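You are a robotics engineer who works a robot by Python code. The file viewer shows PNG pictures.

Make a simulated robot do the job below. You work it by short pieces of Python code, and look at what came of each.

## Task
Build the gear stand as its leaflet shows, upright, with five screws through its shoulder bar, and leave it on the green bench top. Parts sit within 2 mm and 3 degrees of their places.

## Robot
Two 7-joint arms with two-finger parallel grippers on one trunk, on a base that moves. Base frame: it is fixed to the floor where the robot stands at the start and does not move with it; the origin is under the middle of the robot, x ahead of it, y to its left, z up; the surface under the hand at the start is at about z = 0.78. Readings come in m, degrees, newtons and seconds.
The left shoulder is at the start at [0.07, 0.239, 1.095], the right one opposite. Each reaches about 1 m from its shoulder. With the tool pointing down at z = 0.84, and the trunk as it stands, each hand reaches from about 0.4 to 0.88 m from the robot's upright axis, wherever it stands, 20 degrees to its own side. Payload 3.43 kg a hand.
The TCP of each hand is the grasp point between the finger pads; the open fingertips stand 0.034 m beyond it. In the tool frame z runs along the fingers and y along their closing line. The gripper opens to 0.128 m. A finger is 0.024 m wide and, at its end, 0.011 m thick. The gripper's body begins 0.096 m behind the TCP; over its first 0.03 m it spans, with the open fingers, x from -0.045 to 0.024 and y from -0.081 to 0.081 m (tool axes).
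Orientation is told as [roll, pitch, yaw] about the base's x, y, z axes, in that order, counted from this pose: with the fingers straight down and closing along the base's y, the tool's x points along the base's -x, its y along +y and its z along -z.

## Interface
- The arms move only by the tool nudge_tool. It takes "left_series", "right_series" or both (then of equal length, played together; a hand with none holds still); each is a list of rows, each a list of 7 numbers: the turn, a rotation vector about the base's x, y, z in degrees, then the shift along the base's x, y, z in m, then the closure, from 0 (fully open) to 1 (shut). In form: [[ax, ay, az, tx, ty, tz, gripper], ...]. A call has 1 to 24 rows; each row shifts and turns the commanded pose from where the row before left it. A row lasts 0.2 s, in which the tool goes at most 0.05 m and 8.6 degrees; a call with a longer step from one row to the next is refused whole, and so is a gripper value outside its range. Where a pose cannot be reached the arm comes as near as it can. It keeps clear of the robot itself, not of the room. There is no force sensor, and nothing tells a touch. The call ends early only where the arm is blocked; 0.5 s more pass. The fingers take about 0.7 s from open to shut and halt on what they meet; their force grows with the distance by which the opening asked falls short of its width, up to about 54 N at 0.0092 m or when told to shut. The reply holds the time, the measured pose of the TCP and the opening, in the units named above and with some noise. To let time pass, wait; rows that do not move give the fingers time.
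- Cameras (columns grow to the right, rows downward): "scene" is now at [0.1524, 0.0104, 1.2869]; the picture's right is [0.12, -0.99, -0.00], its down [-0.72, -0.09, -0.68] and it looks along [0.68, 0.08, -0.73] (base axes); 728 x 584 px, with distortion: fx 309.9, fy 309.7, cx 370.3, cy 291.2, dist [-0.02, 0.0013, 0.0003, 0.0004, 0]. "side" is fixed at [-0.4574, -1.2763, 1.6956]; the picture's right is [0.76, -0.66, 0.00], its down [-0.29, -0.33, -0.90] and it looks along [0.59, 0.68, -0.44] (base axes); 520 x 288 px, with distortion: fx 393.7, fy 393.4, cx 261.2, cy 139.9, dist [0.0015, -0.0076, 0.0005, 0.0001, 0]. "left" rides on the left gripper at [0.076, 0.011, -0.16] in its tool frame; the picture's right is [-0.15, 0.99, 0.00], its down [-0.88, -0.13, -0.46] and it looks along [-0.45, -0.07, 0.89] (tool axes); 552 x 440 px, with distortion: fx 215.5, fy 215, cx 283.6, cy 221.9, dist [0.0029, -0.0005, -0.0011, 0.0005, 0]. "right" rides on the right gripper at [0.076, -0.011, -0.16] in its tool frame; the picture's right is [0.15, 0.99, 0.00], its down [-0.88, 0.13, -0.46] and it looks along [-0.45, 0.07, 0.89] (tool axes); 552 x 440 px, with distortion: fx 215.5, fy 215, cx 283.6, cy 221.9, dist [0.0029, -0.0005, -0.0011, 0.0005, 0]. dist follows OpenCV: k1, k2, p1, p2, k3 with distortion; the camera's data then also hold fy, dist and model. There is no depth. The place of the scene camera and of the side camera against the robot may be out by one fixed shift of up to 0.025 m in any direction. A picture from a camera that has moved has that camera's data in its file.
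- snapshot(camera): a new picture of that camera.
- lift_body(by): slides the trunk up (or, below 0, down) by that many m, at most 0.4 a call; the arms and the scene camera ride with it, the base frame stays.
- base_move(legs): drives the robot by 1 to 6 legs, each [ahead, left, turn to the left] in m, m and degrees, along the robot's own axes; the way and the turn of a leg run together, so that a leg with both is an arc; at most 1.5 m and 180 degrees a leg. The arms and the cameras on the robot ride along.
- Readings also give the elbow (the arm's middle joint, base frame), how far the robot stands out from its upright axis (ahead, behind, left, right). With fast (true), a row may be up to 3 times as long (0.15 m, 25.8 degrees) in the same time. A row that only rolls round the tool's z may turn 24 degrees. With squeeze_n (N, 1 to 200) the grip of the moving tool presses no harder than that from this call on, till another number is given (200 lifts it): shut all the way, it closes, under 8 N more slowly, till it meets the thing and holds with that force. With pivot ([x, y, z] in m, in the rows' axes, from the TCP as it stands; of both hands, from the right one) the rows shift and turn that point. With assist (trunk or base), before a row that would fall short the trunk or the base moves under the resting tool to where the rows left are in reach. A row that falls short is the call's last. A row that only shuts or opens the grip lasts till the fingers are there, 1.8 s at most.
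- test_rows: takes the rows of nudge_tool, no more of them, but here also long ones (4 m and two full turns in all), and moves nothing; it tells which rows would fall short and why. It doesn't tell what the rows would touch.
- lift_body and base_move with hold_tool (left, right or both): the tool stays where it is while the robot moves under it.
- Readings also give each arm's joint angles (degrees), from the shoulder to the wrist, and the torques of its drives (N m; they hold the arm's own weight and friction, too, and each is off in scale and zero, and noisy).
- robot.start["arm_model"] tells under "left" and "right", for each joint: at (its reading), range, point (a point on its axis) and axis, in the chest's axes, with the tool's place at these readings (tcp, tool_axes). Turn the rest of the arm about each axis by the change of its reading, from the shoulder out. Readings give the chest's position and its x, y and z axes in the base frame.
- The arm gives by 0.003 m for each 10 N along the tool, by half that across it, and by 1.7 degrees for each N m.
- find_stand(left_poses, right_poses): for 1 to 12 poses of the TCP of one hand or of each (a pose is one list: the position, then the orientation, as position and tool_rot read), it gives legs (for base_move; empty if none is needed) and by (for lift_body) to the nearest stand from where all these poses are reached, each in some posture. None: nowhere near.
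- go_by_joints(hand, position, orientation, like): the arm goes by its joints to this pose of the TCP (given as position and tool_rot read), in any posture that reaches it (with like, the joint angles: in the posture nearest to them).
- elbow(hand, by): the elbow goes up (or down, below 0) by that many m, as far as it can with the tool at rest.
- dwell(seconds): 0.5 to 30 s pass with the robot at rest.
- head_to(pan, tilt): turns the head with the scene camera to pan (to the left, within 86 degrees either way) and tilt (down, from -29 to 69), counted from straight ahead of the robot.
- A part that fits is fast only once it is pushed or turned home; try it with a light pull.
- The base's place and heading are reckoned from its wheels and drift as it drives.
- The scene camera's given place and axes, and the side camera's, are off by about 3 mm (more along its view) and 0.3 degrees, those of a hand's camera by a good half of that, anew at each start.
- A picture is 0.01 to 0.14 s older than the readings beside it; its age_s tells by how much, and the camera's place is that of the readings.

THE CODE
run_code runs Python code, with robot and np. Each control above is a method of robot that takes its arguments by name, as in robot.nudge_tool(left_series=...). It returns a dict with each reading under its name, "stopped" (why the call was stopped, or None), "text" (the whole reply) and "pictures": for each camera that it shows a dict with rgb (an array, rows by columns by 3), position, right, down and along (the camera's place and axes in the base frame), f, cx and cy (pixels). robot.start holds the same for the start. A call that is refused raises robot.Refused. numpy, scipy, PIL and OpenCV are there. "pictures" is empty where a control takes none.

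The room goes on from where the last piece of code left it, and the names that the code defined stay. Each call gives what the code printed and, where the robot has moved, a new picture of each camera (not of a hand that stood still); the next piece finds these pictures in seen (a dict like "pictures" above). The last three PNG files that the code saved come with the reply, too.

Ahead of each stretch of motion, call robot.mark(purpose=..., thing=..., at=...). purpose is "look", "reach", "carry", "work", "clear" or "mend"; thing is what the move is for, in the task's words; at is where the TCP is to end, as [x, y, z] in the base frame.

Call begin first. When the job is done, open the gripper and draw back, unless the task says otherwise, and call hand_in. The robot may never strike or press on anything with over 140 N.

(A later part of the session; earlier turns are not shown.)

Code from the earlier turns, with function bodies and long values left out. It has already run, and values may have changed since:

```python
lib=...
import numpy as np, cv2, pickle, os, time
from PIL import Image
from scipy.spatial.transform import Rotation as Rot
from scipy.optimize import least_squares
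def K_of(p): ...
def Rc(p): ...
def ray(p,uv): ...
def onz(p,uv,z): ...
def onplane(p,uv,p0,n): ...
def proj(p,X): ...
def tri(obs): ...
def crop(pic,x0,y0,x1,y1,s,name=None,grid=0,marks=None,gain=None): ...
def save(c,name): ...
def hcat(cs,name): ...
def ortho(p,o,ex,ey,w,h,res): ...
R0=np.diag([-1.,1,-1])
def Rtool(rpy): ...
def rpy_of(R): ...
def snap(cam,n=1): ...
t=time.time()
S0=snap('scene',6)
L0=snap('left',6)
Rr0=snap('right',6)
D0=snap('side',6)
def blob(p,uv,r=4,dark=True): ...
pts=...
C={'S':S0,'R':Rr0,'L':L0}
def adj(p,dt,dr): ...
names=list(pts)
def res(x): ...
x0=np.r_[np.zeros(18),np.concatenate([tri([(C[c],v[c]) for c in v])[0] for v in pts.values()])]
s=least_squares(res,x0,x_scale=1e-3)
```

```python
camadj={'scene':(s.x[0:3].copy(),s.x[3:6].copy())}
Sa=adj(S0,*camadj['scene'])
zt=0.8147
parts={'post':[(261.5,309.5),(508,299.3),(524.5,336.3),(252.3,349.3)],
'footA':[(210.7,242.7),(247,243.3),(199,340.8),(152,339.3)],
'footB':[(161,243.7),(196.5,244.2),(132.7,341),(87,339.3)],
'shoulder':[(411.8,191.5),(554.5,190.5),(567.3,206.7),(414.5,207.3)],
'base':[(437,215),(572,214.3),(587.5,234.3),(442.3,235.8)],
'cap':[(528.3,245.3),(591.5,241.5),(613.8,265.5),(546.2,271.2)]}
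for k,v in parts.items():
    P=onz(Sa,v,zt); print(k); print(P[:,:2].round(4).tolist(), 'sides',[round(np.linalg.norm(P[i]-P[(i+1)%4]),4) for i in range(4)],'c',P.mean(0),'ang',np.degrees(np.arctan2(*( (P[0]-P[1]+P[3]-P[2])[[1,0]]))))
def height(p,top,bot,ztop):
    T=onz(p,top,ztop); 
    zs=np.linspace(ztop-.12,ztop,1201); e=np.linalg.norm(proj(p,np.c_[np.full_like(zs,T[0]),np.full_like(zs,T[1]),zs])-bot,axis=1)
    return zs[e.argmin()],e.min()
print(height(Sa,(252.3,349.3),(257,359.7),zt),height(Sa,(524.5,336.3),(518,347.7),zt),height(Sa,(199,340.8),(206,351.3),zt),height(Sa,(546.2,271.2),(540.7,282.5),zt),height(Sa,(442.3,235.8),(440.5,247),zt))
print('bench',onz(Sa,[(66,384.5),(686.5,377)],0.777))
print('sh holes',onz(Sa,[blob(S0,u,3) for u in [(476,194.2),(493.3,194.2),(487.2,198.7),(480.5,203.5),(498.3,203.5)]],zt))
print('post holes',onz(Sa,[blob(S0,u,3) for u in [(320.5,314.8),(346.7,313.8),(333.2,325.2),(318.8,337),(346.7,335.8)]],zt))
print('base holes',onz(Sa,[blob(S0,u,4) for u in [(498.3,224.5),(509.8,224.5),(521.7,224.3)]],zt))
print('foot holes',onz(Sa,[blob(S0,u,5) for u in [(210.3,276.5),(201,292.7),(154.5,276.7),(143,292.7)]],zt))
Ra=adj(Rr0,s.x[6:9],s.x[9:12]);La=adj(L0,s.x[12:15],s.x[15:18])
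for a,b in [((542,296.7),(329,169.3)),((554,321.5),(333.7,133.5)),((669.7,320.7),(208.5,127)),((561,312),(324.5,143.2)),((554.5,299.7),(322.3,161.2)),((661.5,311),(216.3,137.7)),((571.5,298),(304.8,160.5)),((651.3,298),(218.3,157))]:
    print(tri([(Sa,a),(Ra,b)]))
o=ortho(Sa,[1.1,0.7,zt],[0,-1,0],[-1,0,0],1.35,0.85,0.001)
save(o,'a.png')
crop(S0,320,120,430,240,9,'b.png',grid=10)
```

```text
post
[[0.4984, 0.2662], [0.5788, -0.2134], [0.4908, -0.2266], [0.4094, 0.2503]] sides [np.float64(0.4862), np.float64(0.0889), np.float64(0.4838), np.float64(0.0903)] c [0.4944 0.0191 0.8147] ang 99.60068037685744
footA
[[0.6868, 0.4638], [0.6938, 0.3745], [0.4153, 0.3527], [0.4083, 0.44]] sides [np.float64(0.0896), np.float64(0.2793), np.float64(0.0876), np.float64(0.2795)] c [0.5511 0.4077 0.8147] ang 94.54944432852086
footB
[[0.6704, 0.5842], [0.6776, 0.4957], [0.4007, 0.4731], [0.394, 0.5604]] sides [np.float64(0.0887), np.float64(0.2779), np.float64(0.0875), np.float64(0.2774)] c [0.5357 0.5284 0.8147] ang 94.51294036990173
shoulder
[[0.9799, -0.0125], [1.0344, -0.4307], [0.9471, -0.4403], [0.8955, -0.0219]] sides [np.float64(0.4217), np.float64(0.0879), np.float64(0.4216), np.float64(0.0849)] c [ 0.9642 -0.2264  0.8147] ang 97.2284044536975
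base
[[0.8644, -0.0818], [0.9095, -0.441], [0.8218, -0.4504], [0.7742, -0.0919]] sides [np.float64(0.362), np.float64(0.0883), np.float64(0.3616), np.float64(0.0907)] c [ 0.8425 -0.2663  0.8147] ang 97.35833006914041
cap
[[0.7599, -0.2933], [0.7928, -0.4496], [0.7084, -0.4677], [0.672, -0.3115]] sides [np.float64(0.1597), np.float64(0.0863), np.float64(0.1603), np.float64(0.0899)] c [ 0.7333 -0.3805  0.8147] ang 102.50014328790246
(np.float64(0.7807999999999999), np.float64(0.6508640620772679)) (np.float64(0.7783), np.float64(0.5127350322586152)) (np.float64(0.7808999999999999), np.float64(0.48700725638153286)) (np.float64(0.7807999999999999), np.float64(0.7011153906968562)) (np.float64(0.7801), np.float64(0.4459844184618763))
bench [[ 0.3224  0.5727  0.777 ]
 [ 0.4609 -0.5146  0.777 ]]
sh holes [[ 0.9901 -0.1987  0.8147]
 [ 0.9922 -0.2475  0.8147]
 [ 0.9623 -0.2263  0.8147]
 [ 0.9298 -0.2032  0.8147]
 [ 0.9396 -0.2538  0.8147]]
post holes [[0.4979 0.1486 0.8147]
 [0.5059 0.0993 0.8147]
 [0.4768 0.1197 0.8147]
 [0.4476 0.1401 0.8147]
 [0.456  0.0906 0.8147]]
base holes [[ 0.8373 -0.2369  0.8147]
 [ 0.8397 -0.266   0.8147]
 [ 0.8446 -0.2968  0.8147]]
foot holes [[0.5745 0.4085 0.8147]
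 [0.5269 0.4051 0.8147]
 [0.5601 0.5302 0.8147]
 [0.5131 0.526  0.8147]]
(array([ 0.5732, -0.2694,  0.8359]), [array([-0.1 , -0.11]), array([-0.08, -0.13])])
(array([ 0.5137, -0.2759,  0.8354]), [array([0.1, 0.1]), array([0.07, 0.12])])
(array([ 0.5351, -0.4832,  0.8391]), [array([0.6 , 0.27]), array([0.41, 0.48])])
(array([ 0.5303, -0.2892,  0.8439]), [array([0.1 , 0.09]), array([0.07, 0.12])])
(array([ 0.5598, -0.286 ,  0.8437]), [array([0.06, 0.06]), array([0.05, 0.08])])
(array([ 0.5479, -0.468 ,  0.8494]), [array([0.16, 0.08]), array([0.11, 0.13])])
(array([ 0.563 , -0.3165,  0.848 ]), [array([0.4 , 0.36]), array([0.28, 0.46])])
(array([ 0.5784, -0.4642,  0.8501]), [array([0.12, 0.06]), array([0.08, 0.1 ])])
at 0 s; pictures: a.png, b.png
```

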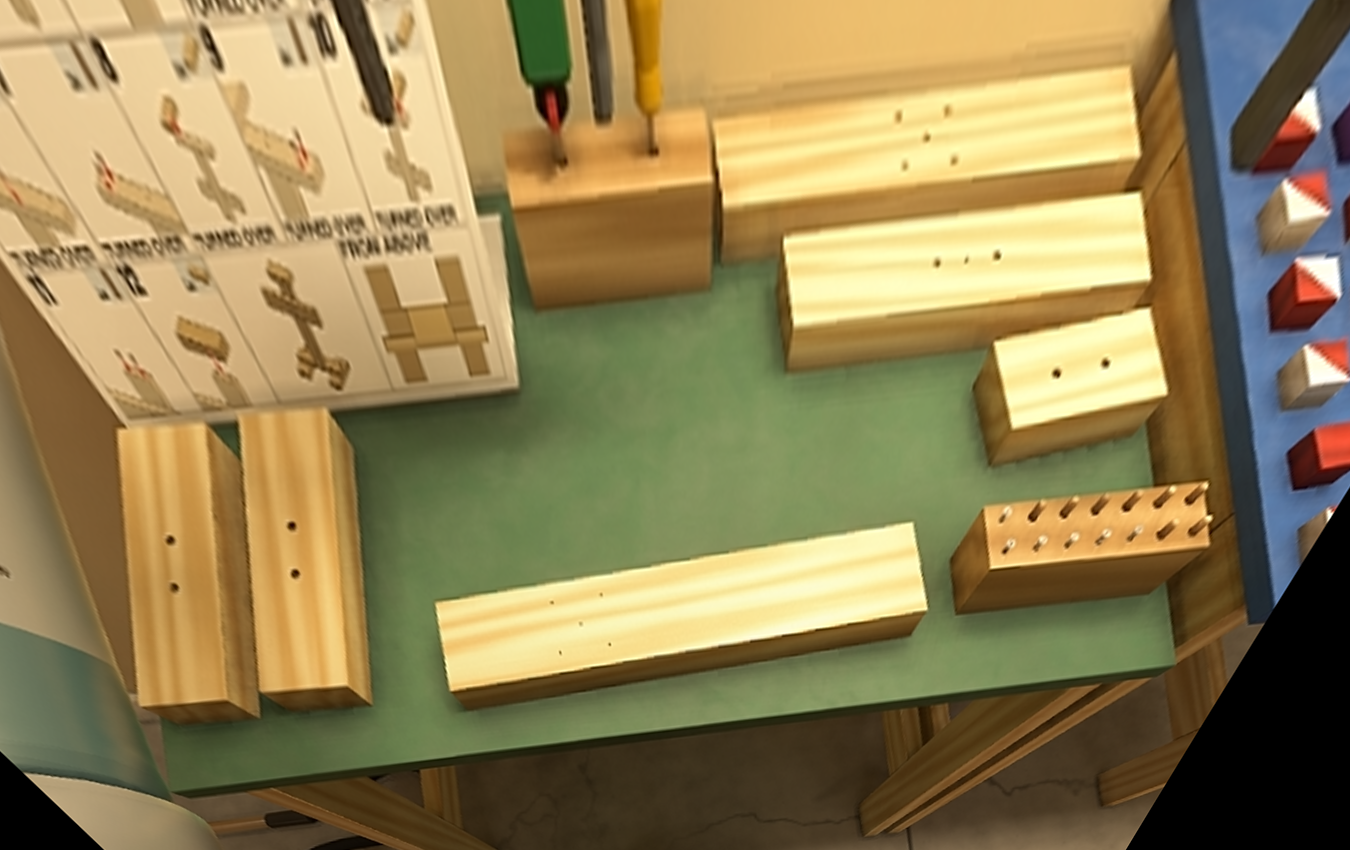

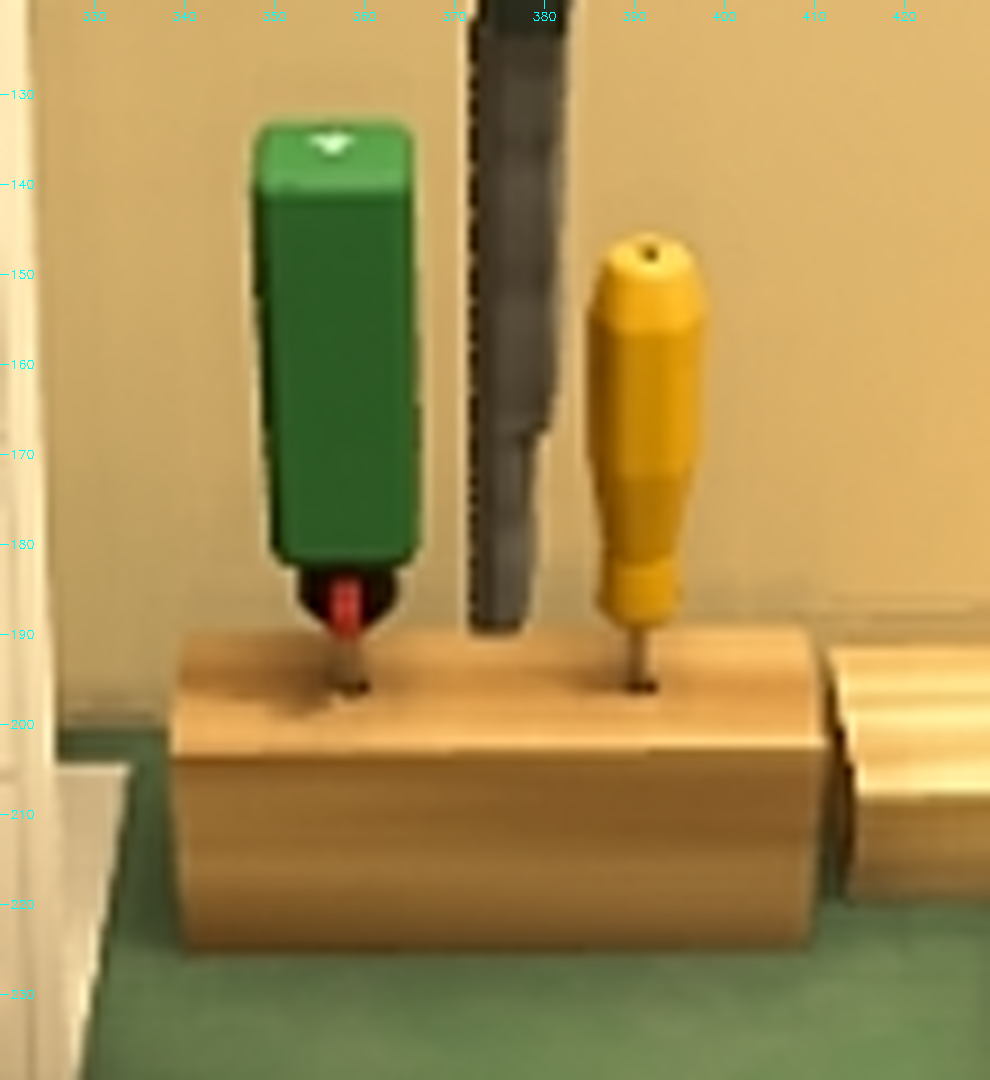

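```python
lib2 = r'''
AM=robot.start['arm_model']
def fk(hand,q,full=False):
    m=AM[hand];T=np.eye(4);pts=[];axs=[]
    for i in range(7):
        a=np.array(m['axis'][i],float);a/=np.linalg.norm(a);p=np.array(m['point'][i])
        pts.append(T[:3,:3]@p+T[:3,3]);axs.append(T[:3,:3]@a)
        R=Rot.from_rotvec(a*np.radians(q[i]-m['at'][i])).as_matrix()
        M=np.eye(4);M[:3,:3]=R;M[:3,3]=p-R@p;T=T@M
    P=T[:3,:3]@np.array(m['tcp'])+T[:3,3];R=T[:3,:3]@np.array(m['tool_axes']).T
    return (P,R,np.array(pts),np.array(axs)) if full else (P,R)
ST={}
def upd(r):
    for k,v in r.items():
        if k not in('pictures','text'): ST[k]=v
    return r
def pos(h): return np.array(ST[h+'_position'],float)
def rot(h): return Rtool(ST[h+'_tool_rot'])
def chest(): return np.array(ST['chest position'],float),np.array(ST['chest axes'],float).T
def ik(hand,P,R,q0=None,ch=None,margin=3,w=1e-4):
    c,A=chest() if ch is None else ch
    Pc=A.T@(np.array(P)-c);Rcc=A.T@R
    rg=np.array(AM[hand]['range']);lo=rg[:,0]+margin;hi=rg[:,1]-margin
    if q0 is None: q0=ST[hand+'_joint angles']
    q0=np.clip(np.array(q0,float),lo+.01,hi-.01)
    def f(q):
        p,r=fk(hand,q)
        return np.r_[p-Pc,0.3*Rot.from_matrix(r@Rcc.T).as_rotvec(),w*np.radians(q-q0)]
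    s=least_squares(f,q0,bounds=(lo,hi),x_scale=50,max_nfev=60)
    return s.x,np.linalg.norm(s.fun[:6])
CMD={};GRIP={'left':0.,'right':0.}
def sync(h): CMD[h]=(pos(h),rot(h))
def g_of(gap): return float(np.clip(1-gap/0.128,0,1))
def show(r=None):
    if r is not None and r.get('stopped'): print('STOPPED:',r['stopped'],'|',r['text'][:600])
    for h in('left','right'):
        e=pos(h)-CMD[h][0];er=np.degrees(Rot.from_matrix(rot(h)@CMD[h][1].T).as_rotvec())
        print(h,pos(h),ST[h+'_tool_rot'],'gap',ST[h+'_finger_gap'],'err mm',(e*1e3).round(1),'deg',er.round(1),'q',ST[h+'_joint angles'])
    print('t',ST['clock'],'chest',ST['chest position'],'base',ST['robot x, y, heading'])
def path(h,wps,v=0.046,w=8.0,n=None,start=None,blend=0.04,nmin=2,ease=True):
    # wps: list of (P,R,g); None keeps the former value. Gives a list of absolute poses, one a row.
    P,R=CMD[h] if start is None else start[:2]
    g=GRIP[h] if start is None or len(start)<3 else start[2]
    Ps=[np.array(P,float)];Rs=[R];gs=[g]
    for wp in wps:
        wp=list(wp)+[None]*(3-len(wp))
        Ps.append(Ps[-1] if wp[0] is None else np.array(wp[0],float));Rs.append(Rs[-1] if wp[1] is None else wp[1]);gs.append(gs[-1] if wp[2] is None else wp[2])
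    L=[max(np.linalg.norm(Ps[i+1]-Ps[i])/v,np.degrees(Rot.from_matrix(Rs[i+1]@Rs[i].T).magnitude())/w,1e-3) for i in range(len(wps))]
    S=np.r_[0,np.cumsum(L)];tot=S[-1]
    from scipy.spatial.transform import Slerp
    sl=Slerp(S,Rot.from_matrix(np.array(Rs)));Ps=np.array(Ps)
    def at(s):
        hw=min(blend/v,s,tot-s)
        ss=np.clip(np.linspace(s-hw,s+hw,9),0,tot)
        return np.array([np.interp(ss,S,Ps[:,k]).mean() for k in range(3)]),sl(ss).mean().as_matrix(),float(np.interp(s,S,gs))
    def prof(N):
        wt=np.ones(N)
        if ease:
            k=np.arange(N);wt=np.minimum(1,np.minimum((k+.8)/2.2,(N-k-.4)/2.6))
        return wt
    N=n
    if N is None:
        N=nmin
        while tot*prof(N).max()/prof(N).sum()>1: N+=1
    s=np.cumsum(prof(N));s=np.clip(s/s[-1]*tot,0,tot)
    return [at(x) for x in s]
def rows_of(h,poses,start=None):
    P,R=CMD[h] if start is None else start[:2];rows=[]
    for p,r,g in poses:
        rows.append([float(x) for x in np.r_[np.degrees(Rot.from_matrix(r@R.T).as_rotvec()),p-P,np.clip(g,0,1)]]);P,R=p,r
    return rows
def padto(ps,N): return ps+[ps[-1]]*(N-len(ps))
def run(left=None,right=None,quiet=False,**kw):
    d={h:p for h,p in(('left',left),('right',right)) if p}
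    N=max(len(p) for p in d.values());d={h:padto(p,N) for h,p in d.items()}
    nch=(N+23)//24;sz=(N+nch-1)//nch
    for i in range(0,N,sz):
        a={h+'_series':rows_of(h,p[i:i+sz]) for h,p in d.items()}
        r=upd(robot.nudge_tool(**a,**kw))
        for h,p in d.items():
            e=p[i:i+sz][-1];CMD[h]=(e[0],e[1]);GRIP[h]=e[2]
        if r.get('stopped'): break
    LAST[0]=r
    if not quiet or r.get('stopped'): show(r)
    return r
LAST=[None]
def test(left=None,right=None):
    d={h:p for h,p in(('left',left),('right',right)) if p}
    N=max(len(p) for p in d.values());d={h:padto(p,N) for h,p in d.items()}
    if N>24:
        idx=np.round(np.linspace(0,N-1,24)).astype(int);d={h:[p[i] for i in idx] for h,p in d.items()}
    r=robot.test_rows(**{h+'_series':rows_of(h,p) for h,p in d.items()})
    print(r['text']);return r
def mark(purpose,thing,at): robot.mark(purpose=purpose,thing=thing,at=[float(x) for x in at])
def Rz(d): return Rot.from_euler('z',d,degrees=True).as_matrix()
def Rax(a,d): a=np.array(a,float);return Rot.from_rotvec(a/np.linalg.norm(a)*np.radians(d)).as_matrix()
def Rzx(z,x):
    z=np.array(z,float);z/=np.linalg.norm(z);x=np.array(x,float);x=x-z*(x@z);x/=np.linalg.norm(x)
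    return np.stack([x,np.cross(z,x),z],1)
def down(yaw): return Rtool([0,0,yaw])
Z=np.array([0,0,1.])
'''
open('lib2.py','w').write(lib2); exec(lib2)
upd(robot.start); sync('left'); sync('right')
for h in ['left','right']:
    P,R=fk(h,ST[h+'_joint angles']);c,A=chest();print(c+A@P,pos(h),rpy_of(A@R))
print('leaflet BR',tri([(Sa,(327.5,244)),(La,(319,191.3)),(Ra,(484,261))]))
print('leaflet TR',tri([(Sa,(323,116.3)),(D0,(271.5,80.5))]))
print('side check',tri([(Sa,(524.5,336.3)),(Ra,(362.3,122.5))])[0], proj(D0,[0.4901,-0.2266,0.8151]),proj(D0,[0.5786,-0.2127,0.8153]))
print('BL',onz(Sa,(165.5,244),0.785))
print('block bottom',onz(Sa,[(339.7,225.3),(409.8,224.7)],0.779))
print('driver top',tri([(Sa,(356.5,136)),(D0,(279,93))]))
B=onz(Sa,(339.7,225.3),0.779)
for z in [0.84,0.85,0.86]: print(z,onz(Sa,[(338.5,203.3),(358.3,195.8),(390.5,195.8),(339.5,189.5)],z))
```

```text
[0.6793 0.1357 1.0228] [0.6845 0.1347 1.0181] [ 0.025  -0.2382  0.0149]
[ 0.5637 -0.3504  1.0717] [ 0.568  -0.351   1.0679] [-0.0078 -0.2139  0.0445]
leaflet BR (array([0.7539, 0.1936, 0.7805]), [array([0.03, 0.04]), array([-0.04,  0.77]), array([ 0.29, -0.49])])
leaflet TR (array([0.9035, 0.2109, 1.0486]), [array([-1.33, -6.97]), array([-0.24,  2.67])])
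side check [ 0.4903 -0.2267  0.8149] [267.8301 180.6172] [280.8254 172.2417]
BL [0.7044 0.6086 0.785 ]
block bottom [[ 0.8402  0.1781  0.779 ]
 [ 0.8639 -0.0131  0.779 ]]
driver top (array([0.8833, 0.1303, 1.01  ]), [array([-0.48, -4.31]), array([-0.28,  1.72])])
0.84 [[0.8521 0.1788 0.84  ]
 [0.8954 0.1324 0.84  ]
 [0.9047 0.0455 0.84  ]
 [0.9235 0.1895 0.84  ]]
0.85 [[0.8359 0.175  0.85  ]
 [0.8781 0.1296 0.85  ]
 [0.8872 0.0447 0.85  ]
 [0.9056 0.1854 0.85  ]]
0.86 [[0.8196 0.1711 0.86  ]
 [0.8609 0.1268 0.86  ]
 [0.8698 0.0439 0.86  ]
 [0.8877 0.1813 0.86  ]]
at 0 s; pictures: none, as the robot has not moved
```

```python
V=np.array([0.992,0.1263,0]);V/=np.linalg.norm(V);U=np.cross(Z,V);O=np.array([0.3917,0.029,0])
def uv(P): P=np.array(P);return np.stack([(P-O)@U,(P-O)@V,P[...,2]],-1)
def W(u,v,z): return O+u*U+v*V+z*Z
zt_=np.sin(np.radians(58))*V-np.cos(np.radians(58))*Z
Rl=Rzx(zt_,-Z)
Pl=np.array([0.775,0.385,1.06])
pl=path('left',[(Pl,Rl,0)])
print(len(pl)); test(left=pl)
mark('look','leaflet',Pl)
r=run(left=pl)
L1=snap('left',6)
c=crop(L1,60,0,520,280,3)
save(c[::-1,::-1],'a.png')
```

```text
10
every row is in reach
left [0.7722 0.3874 1.0605] [-0.2, -57.7, 7.2] gap 0.1278 err mm [-2.8  2.4  0.5] deg [-0.1  0.3 -0.2] q [88.5, 56.9, -72.8, 104.6, 45.9, -71.0, 56.7]
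right [ 0.568  -0.3507  1.0684] [0.0, 0.1, 0.1] gap 0.1278 err mm [0.  0.3 0.5] deg [0. 0. 0.] q [100.6, 52.8, -71.3, 99.4, -78.3, 115.3, -129.7]
t 3.2 chest [0.0042, 0.0008, 1.0928] base [-0.0002, 0.0019, -0.1]
at 3 s; pictures: scene, left, side, a.png
```

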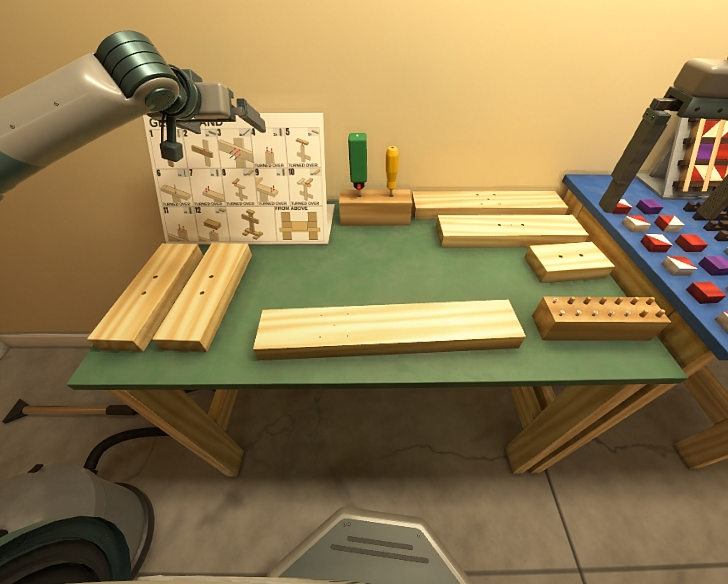

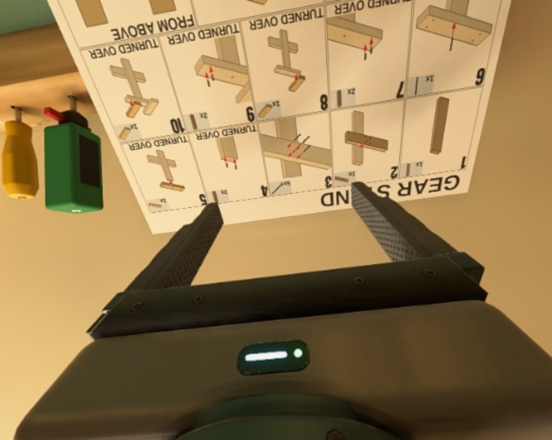

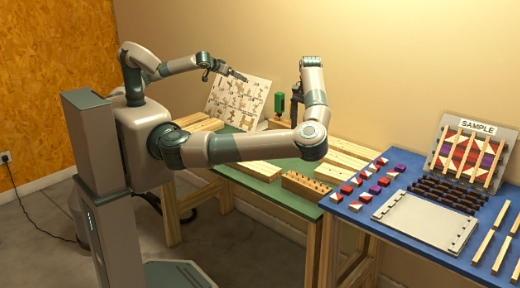

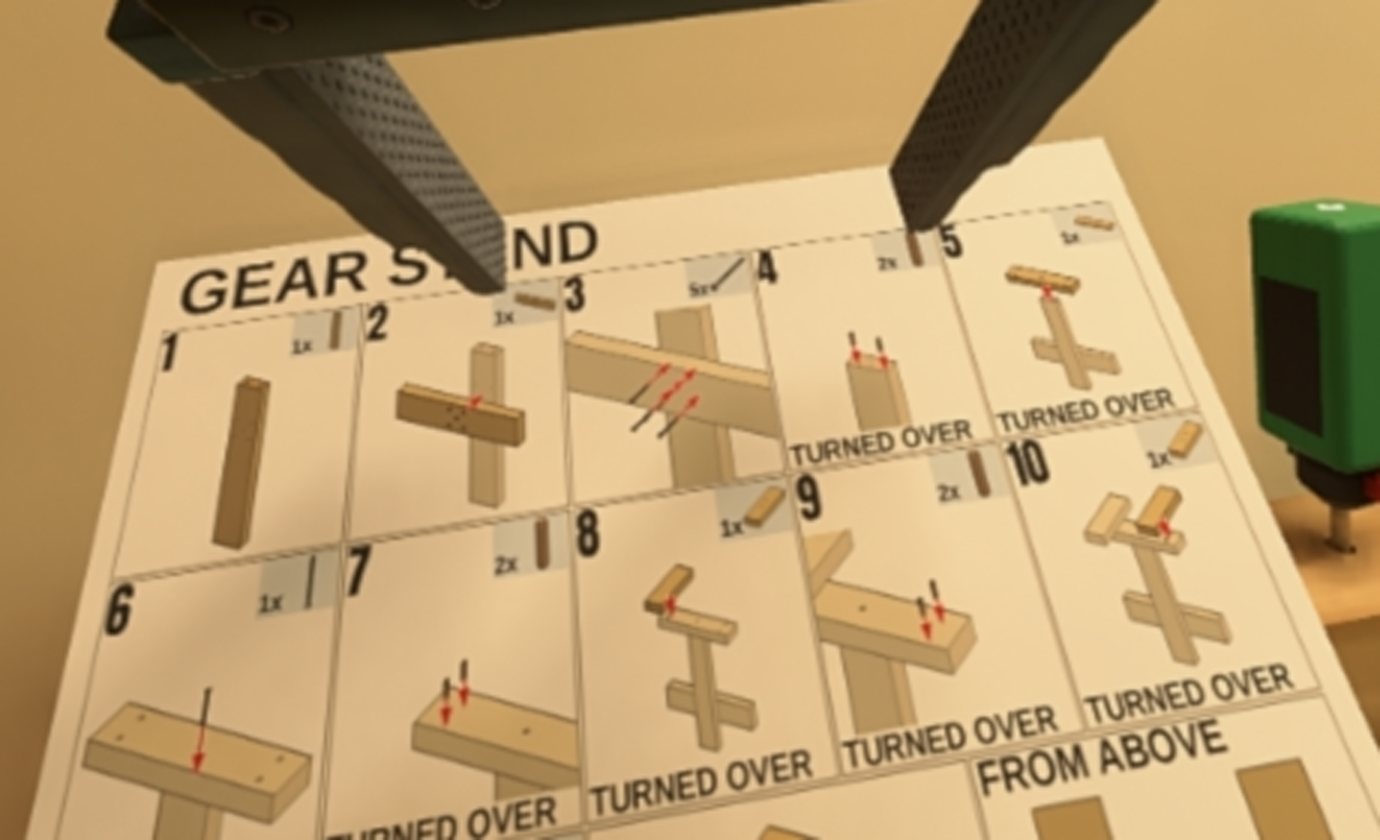

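```python
S1=snap('scene',4);S1a=adj(S1,*camadj['scene'])
c=crop(L1,0,70,130,230,7); save(c[::-1,::-1],'a.png')
BRc=np.array([0.7539,0.1936,0.7805]);TR=tri([(Sa,(323,116.3)),(L1,(152,234))]);print(TR)
TR=TR[0];up=(TR-BRc)/np.linalg.norm(TR-BRc);print(up,np.linalg.norm(TR-BRc))
TL=TR+U*0.42
save(ortho(L1,TL,-U,-up,0.42,0.22,0.00028),'b.png')
a=ortho(La,TL-up*0.19,-U,-up,0.42,0.12,0.00028);b=ortho(S1a,TL-up*0.19,-U,-up,0.42,0.12,0.00028)
save(np.concatenate([a,b],0),'c.png')
print(S1['position'],S0['position'])
```

```text
(array([0.9009, 0.21  , 1.0415]), [array([-0.85, -3.17]), array([-2.14, -4.37])])
[0.4899 0.0546 0.8701] 0.300022909625581
[0.1517 0.0117 1.2858] [0.1524 0.0104 1.2869]
at 3 s; pictures: a.png, b.png, c.png
```

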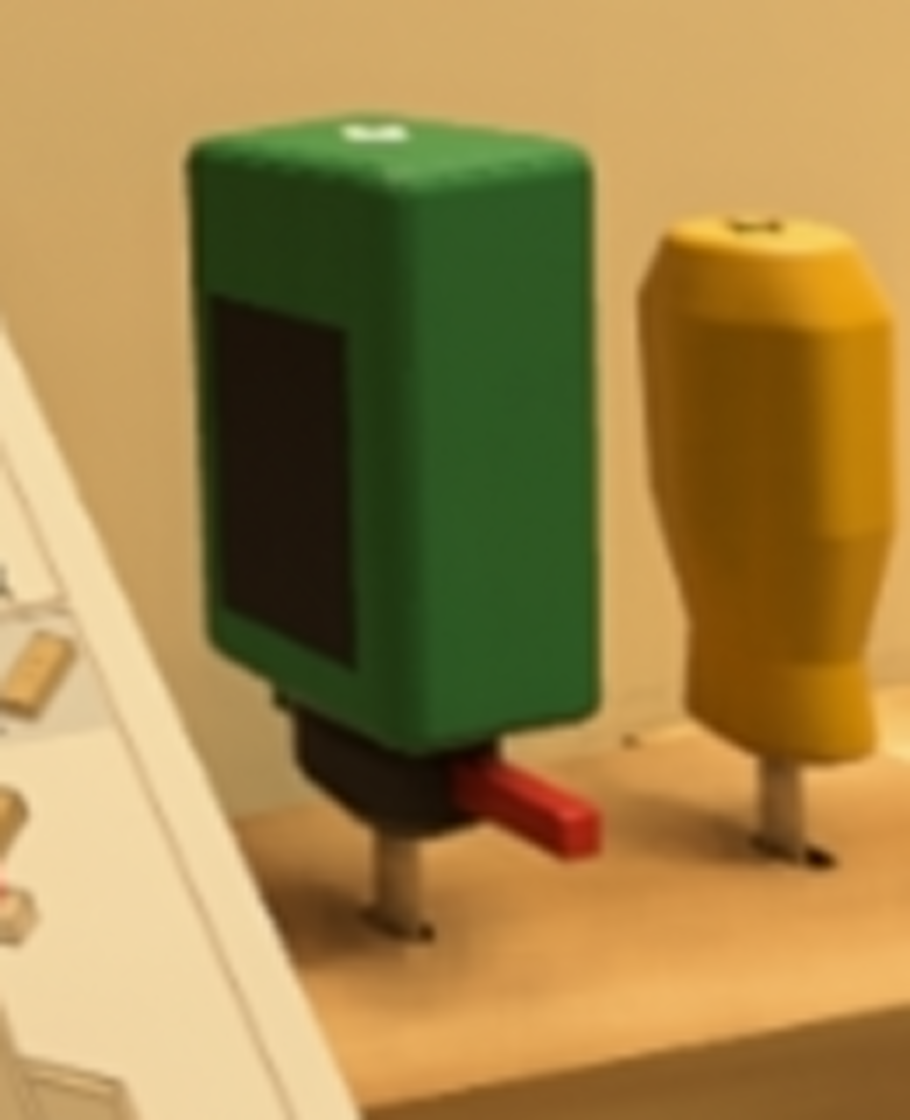

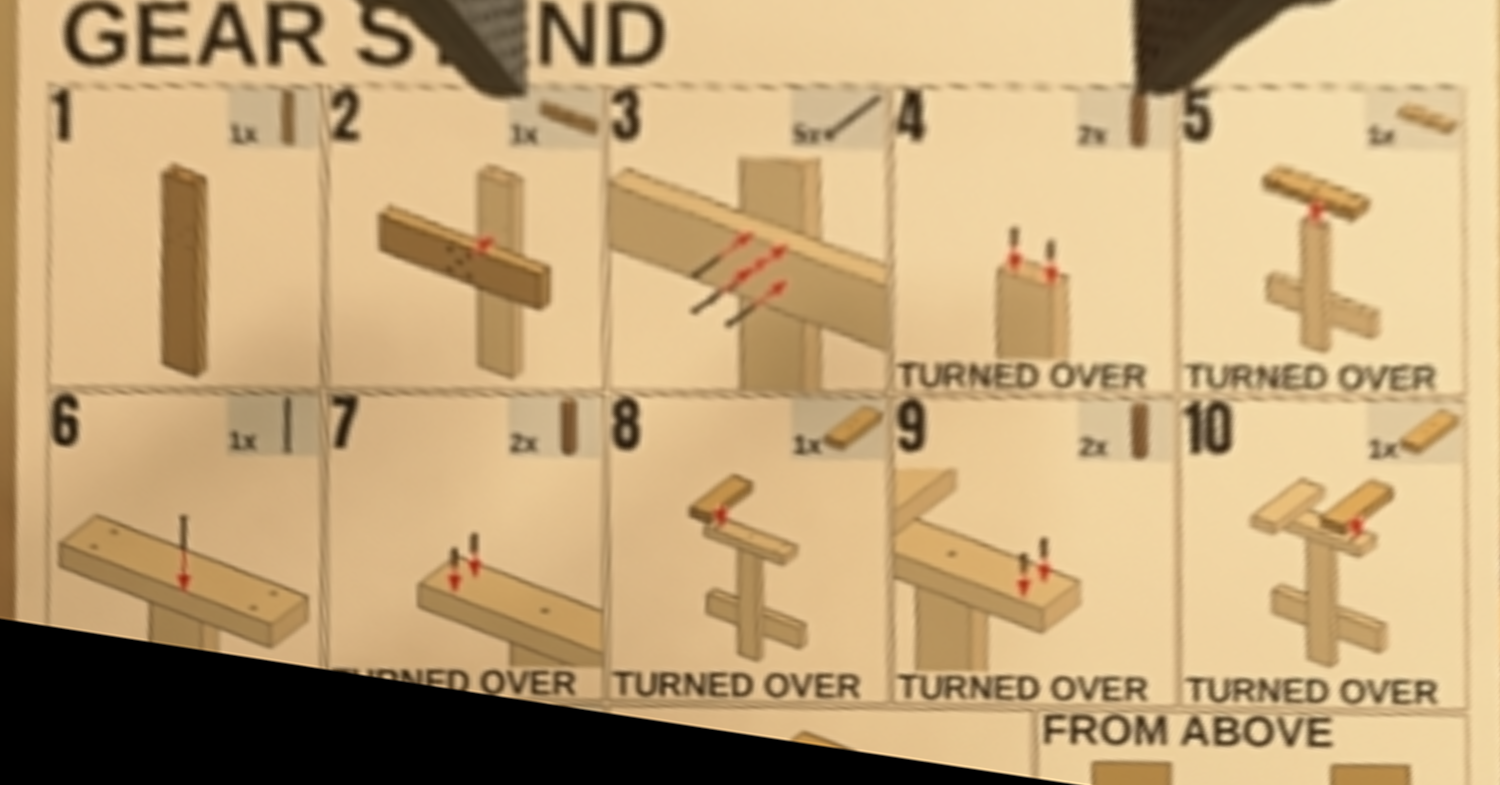

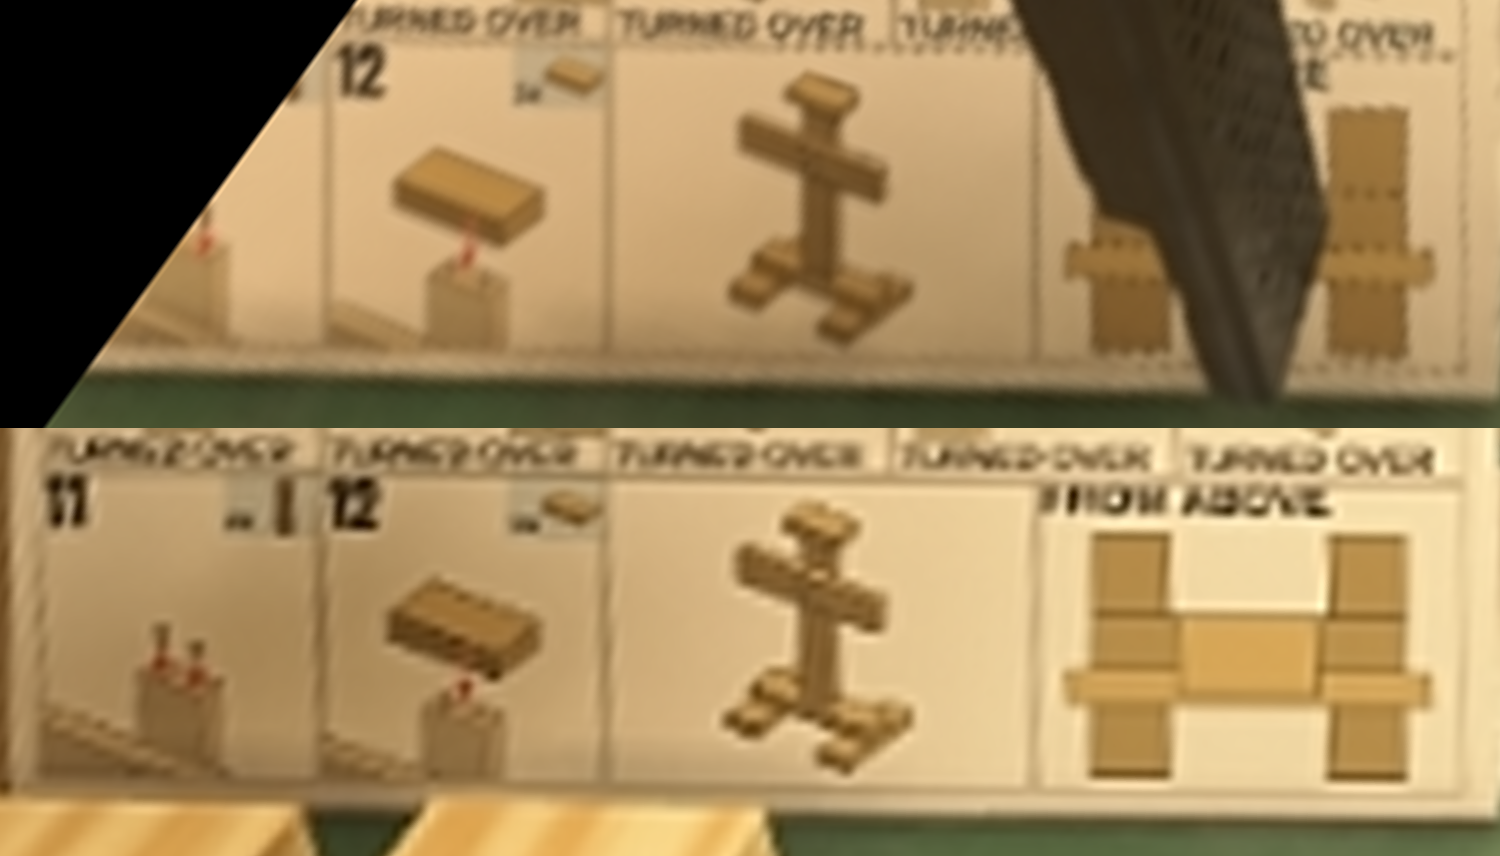

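```python
PIC={'S0':S0,'L0':L0,'R0':Rr0,'L1':L1,'S1':S1}
# nominal camera mounts, from the start readings
def mount(h,p,P,R): return R.T@(p['position']-P), R.T@Rc(p)
ML=mount('left',L0,np.array(robot.start['left_position']),Rtool(robot.start['left_tool_rot']))
MR=mount('right',Rr0,np.array(robot.start['right_position']),Rtool(robot.start['right_tool_rot']))
print(ML,MR)
Rt=Rc(L1)@ML[1].T; print('settled left', L1['position']-Rt@ML[0], rpy_of(Rt), CMD['left'][0],rpy_of(CMD['left'][1]))
Pp=np.array([0.4944,0.0191,0.819]);Pe=W(-0.05,0.2025,0.819);print(Pe)
for y0 in (99.6,-80.4):
    q=ST['left_joint angles']
    for P,R in [(Pp+[0,0,.1],down(y0)),(Pp,down(y0)),(Pe,down(y0-92.3))]:
        q,e=ik('left',P,R,q);print(y0,q.round(0),round(e,4))
for y0 in (99.6,-80.4):
    pl=path('left',[(np.array([0.56,0.12,1.0]),down(y0*.8),0),(Pp+[0,0,.09],down(y0),0),(Pp,None,0),(Pp+[0,0,.03]),(Pe+[0,0,.03],down(y0-92.3))][:3]+[(Pp+[0,0,.03],),(Pe+[0,0,.03],down(y0-92.3))])
    test(left=pl)
```

```text
(array([ 0.0756,  0.0119, -0.1598]), array([[-0.1461, -0.8803, -0.4513],
       [ 0.9893, -0.1296, -0.0674],
       [ 0.0009, -0.4563,  0.8898]])) (array([ 0.0773, -0.0125, -0.1597]), array([[ 0.1457, -0.8805, -0.4511],
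       [ 0.9893,  0.1297,  0.0663],
       [ 0.0001, -0.456 ,  0.89  ]]))
settled left [0.7738 0.3864 1.0594] [ -0.0945 -57.7763   7.1563] [0.775 0.385 1.06 ] [  0.     -58.       7.2558]
[0.5989 0.005  0.819 ]
99.6 [  76.   18.  -63.  102.   85. -112.  169.] 0.0893
99.6 [  60.   17.  -59.  107.   69. -112.  169.] 0.0672
99.6 [  73.   13.  -71.   92.   73. -105.   81.] 0.0
-80.4 [ 90.  19. -80. 113.  94. -99.  13.] 0.0
-80.4 [ 82.  20. -87. 113.  83. -94.  13.] 0.0
-80.4 [  99.   13. -109.   92.   98.  -73.  -97.] 0.0
every row is in reach
every row is in reach
at 3 s; pictures: scene, side
```

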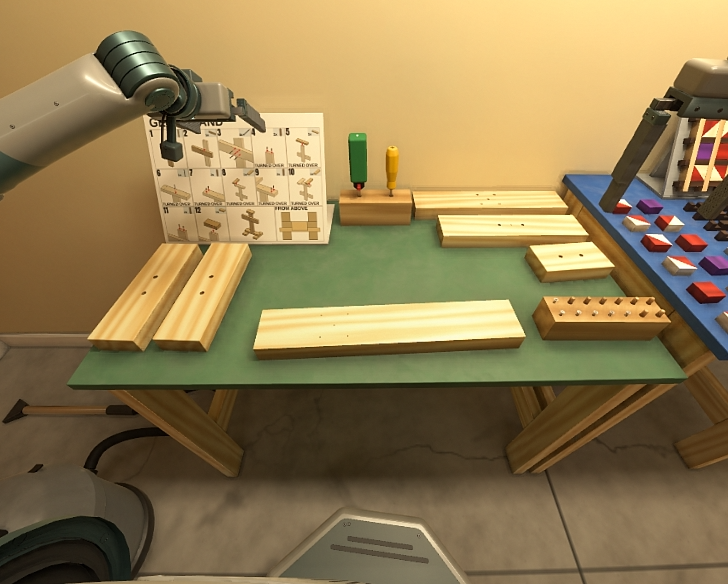

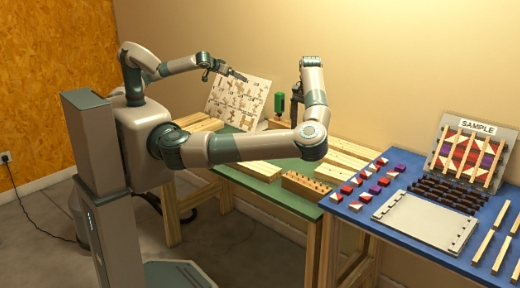

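```python
mark('reach','post',Pp)
pl=path('left',[(Pp+[0.0,0.0,.12],down(-80.4),0),(Pp+[0,0,.075],)])
r=run(left=pl)
L2=snap('left',3);PIC['L2']=L2
print(r['text'])
Rt=Rc(L2)@ML[1].T; print('settled left', L2['position']-Rt@ML[0], rpy_of(Rt), CMD['left'][0])
post0=np.array([[0.4984,0.2662,zt],[0.5786,-0.2127,zt],[0.4901,-0.2266,zt],[0.4094,0.2503,zt],[0.4979,0.1486,zt],[0.5059,0.0993,zt],[0.4768,0.1197,zt],[0.4476,0.1401,zt],[0.456,0.0906,zt]])
crop(L2,0,0,552,330,2.5,'a.png',marks=proj(L2,post0),grid=50);
```

```text
left [0.4939 0.0204 0.8935] [-0.1, -0.1, -80.2] gap 0.1278 err mm [-0.5  1.3 -0.5] deg [-0.1  0.1  0.2] q [91.6, 20.5, -85.4, 114.6, 93.4, -94.0, 14.1]
right [ 0.5691 -0.3532  1.0679] [0.1, 0.1, 0.1] gap 0.1278 err mm [ 1.1 -2.2  0. ] deg [ 0.1  0.  -0. ] q [100.5, 52.7, -70.9, 99.3, -78.3, 115.6, -129.6]
t 7.6 chest [0.0041, -0.0026, 1.0924] base [-0.0002, 0.0019, -0.1]
clock: 7.6
left_position: [0.4939, 0.0204, 0.8935]
left_tool_rot: [-0.1, -0.1, -80.2]
left_finger_gap: 0.1278
left_joint angles: [91.6, 20.5, -85.4, 114.6, 93.4, -94.0, 14.1]
left_joint torques: [24.52, 0.86, 12.33, 1.18, 0.31, 0.2, 0.1]
left_elbow: [0.484, 0.3597, 1.1058]
right_position: [0.5691, -0.3532, 1.0679]
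right_tool_rot: [0.1, 0.1, 0.1]
right_finger_gap: 0.1278
right_joint angles: [100.5, 52.7, -70.9, 99.3, -78.3, 115.6, -129.6]
right_joint torques: [23.19, -4.84, 8.22, -0.63, 0.06, 0.04, 0.16]
right_elbow: [0.3448, -0.5646, 1.1519]
left joints allow a turn about the tool's z of: [180.0, -160.0]
trunk travel left (down, up): [-0.575, 0.365]
robot x, y, heading: [-0.0002, 0.0019, -0.1]
stands out: [0.627, 0.299, 0.421, 0.645]
chest position: [0.0041, -0.0026, 1.0924]
chest axes: [[1.0, 0.0, -0.0042], [0.0, 1.0, 0.0012], [0.0042, -0.0012, 1.0]]
head pan, tilt: [6.9, 46.6]
settled left [0.4947 0.0192 0.8933] [ -0.1237  -0.1151 -80.2056] [0.4944 0.0191 0.894 ]
at 8 s; pictures: scene, left, side, a.png
```

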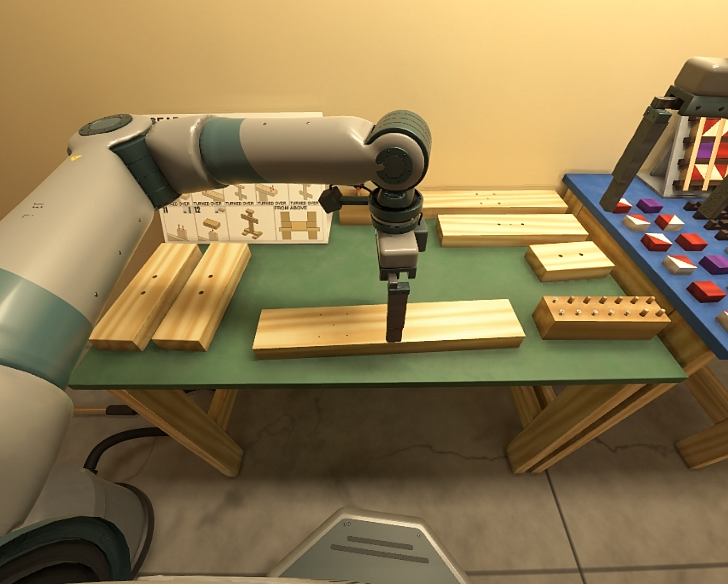

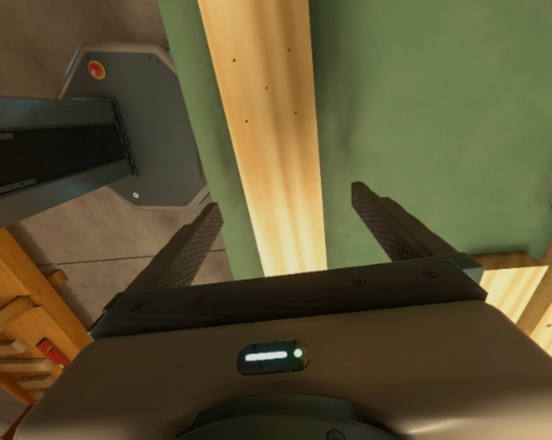

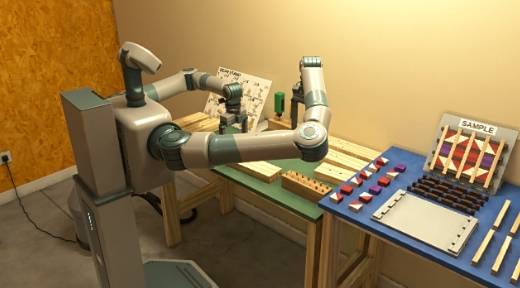

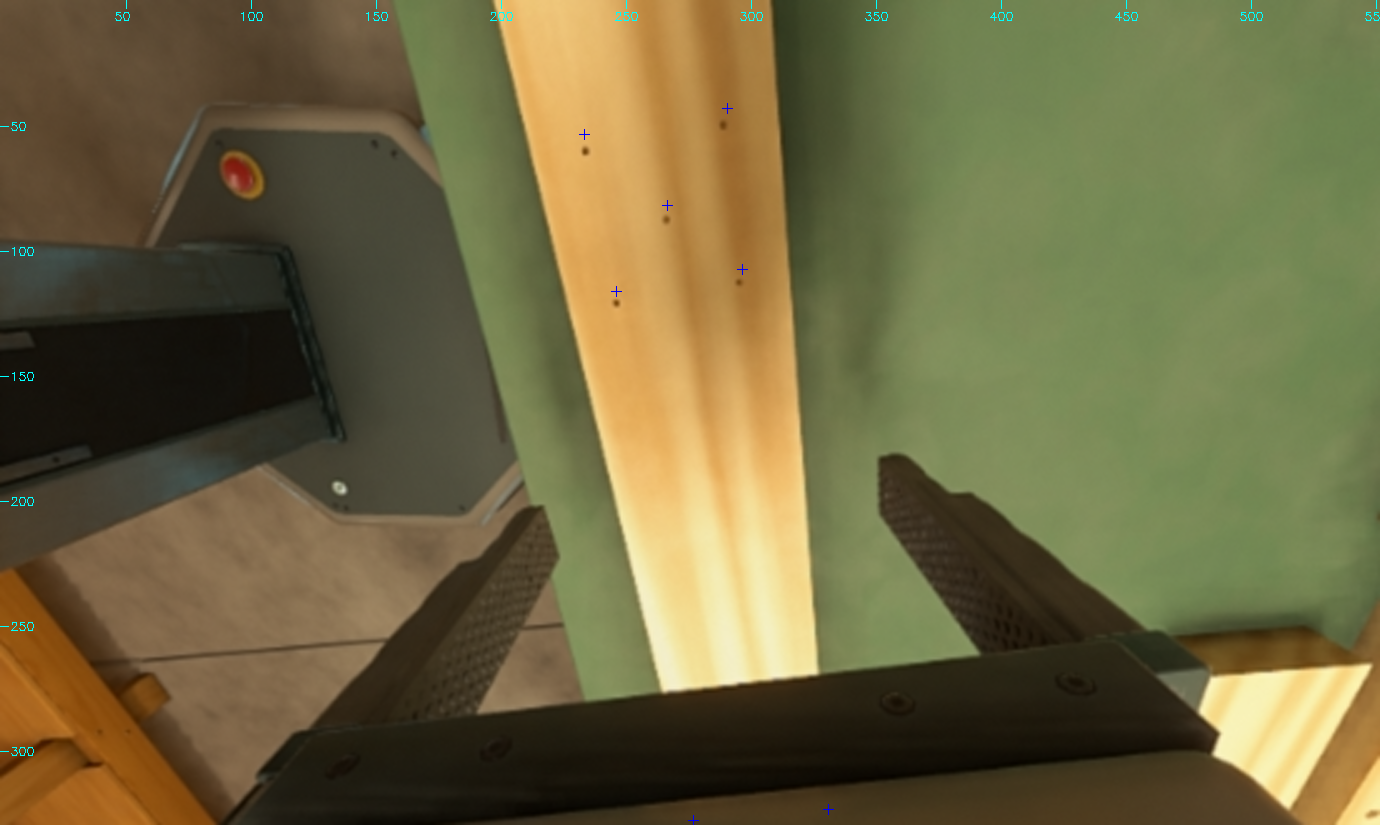

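```python
def toolpose(p,h):
    M=ML if h=='left' else MR
    R=Rc(p)@M[1].T; return p['position']-R@M[0],R
cs=[]
for p,h in[(L1,'left'),(Rr0,'right')]:
    P,R=toolpose(p,h)
    X=np.array([[sx*.012,sy*.0639,.034] for sx in(-1,1) for sy in(-1,1)])
    m=proj(p,P+X@R.T);print(m)
    cs+= [crop(p,195,170,240,235,10,marks=m,grid=10,gain=.6),crop(p,335,170,380,235,10,marks=m,grid=10,gain=.6)]
hcat(cs[:2],'a.png');hcat(cs[2:],'b.png')
```

```text
[[222.0405 220.3564]
 [350.2213 203.1885]
 [215.1284 198.2427]
 [350.0697 179.1441]]
[[217.821  205.0698]
 [345.5743 222.105 ]
 [218.0113 181.2305]
 [352.4882 200.1303]]
at 8 s; pictures: a.png, b.png
```

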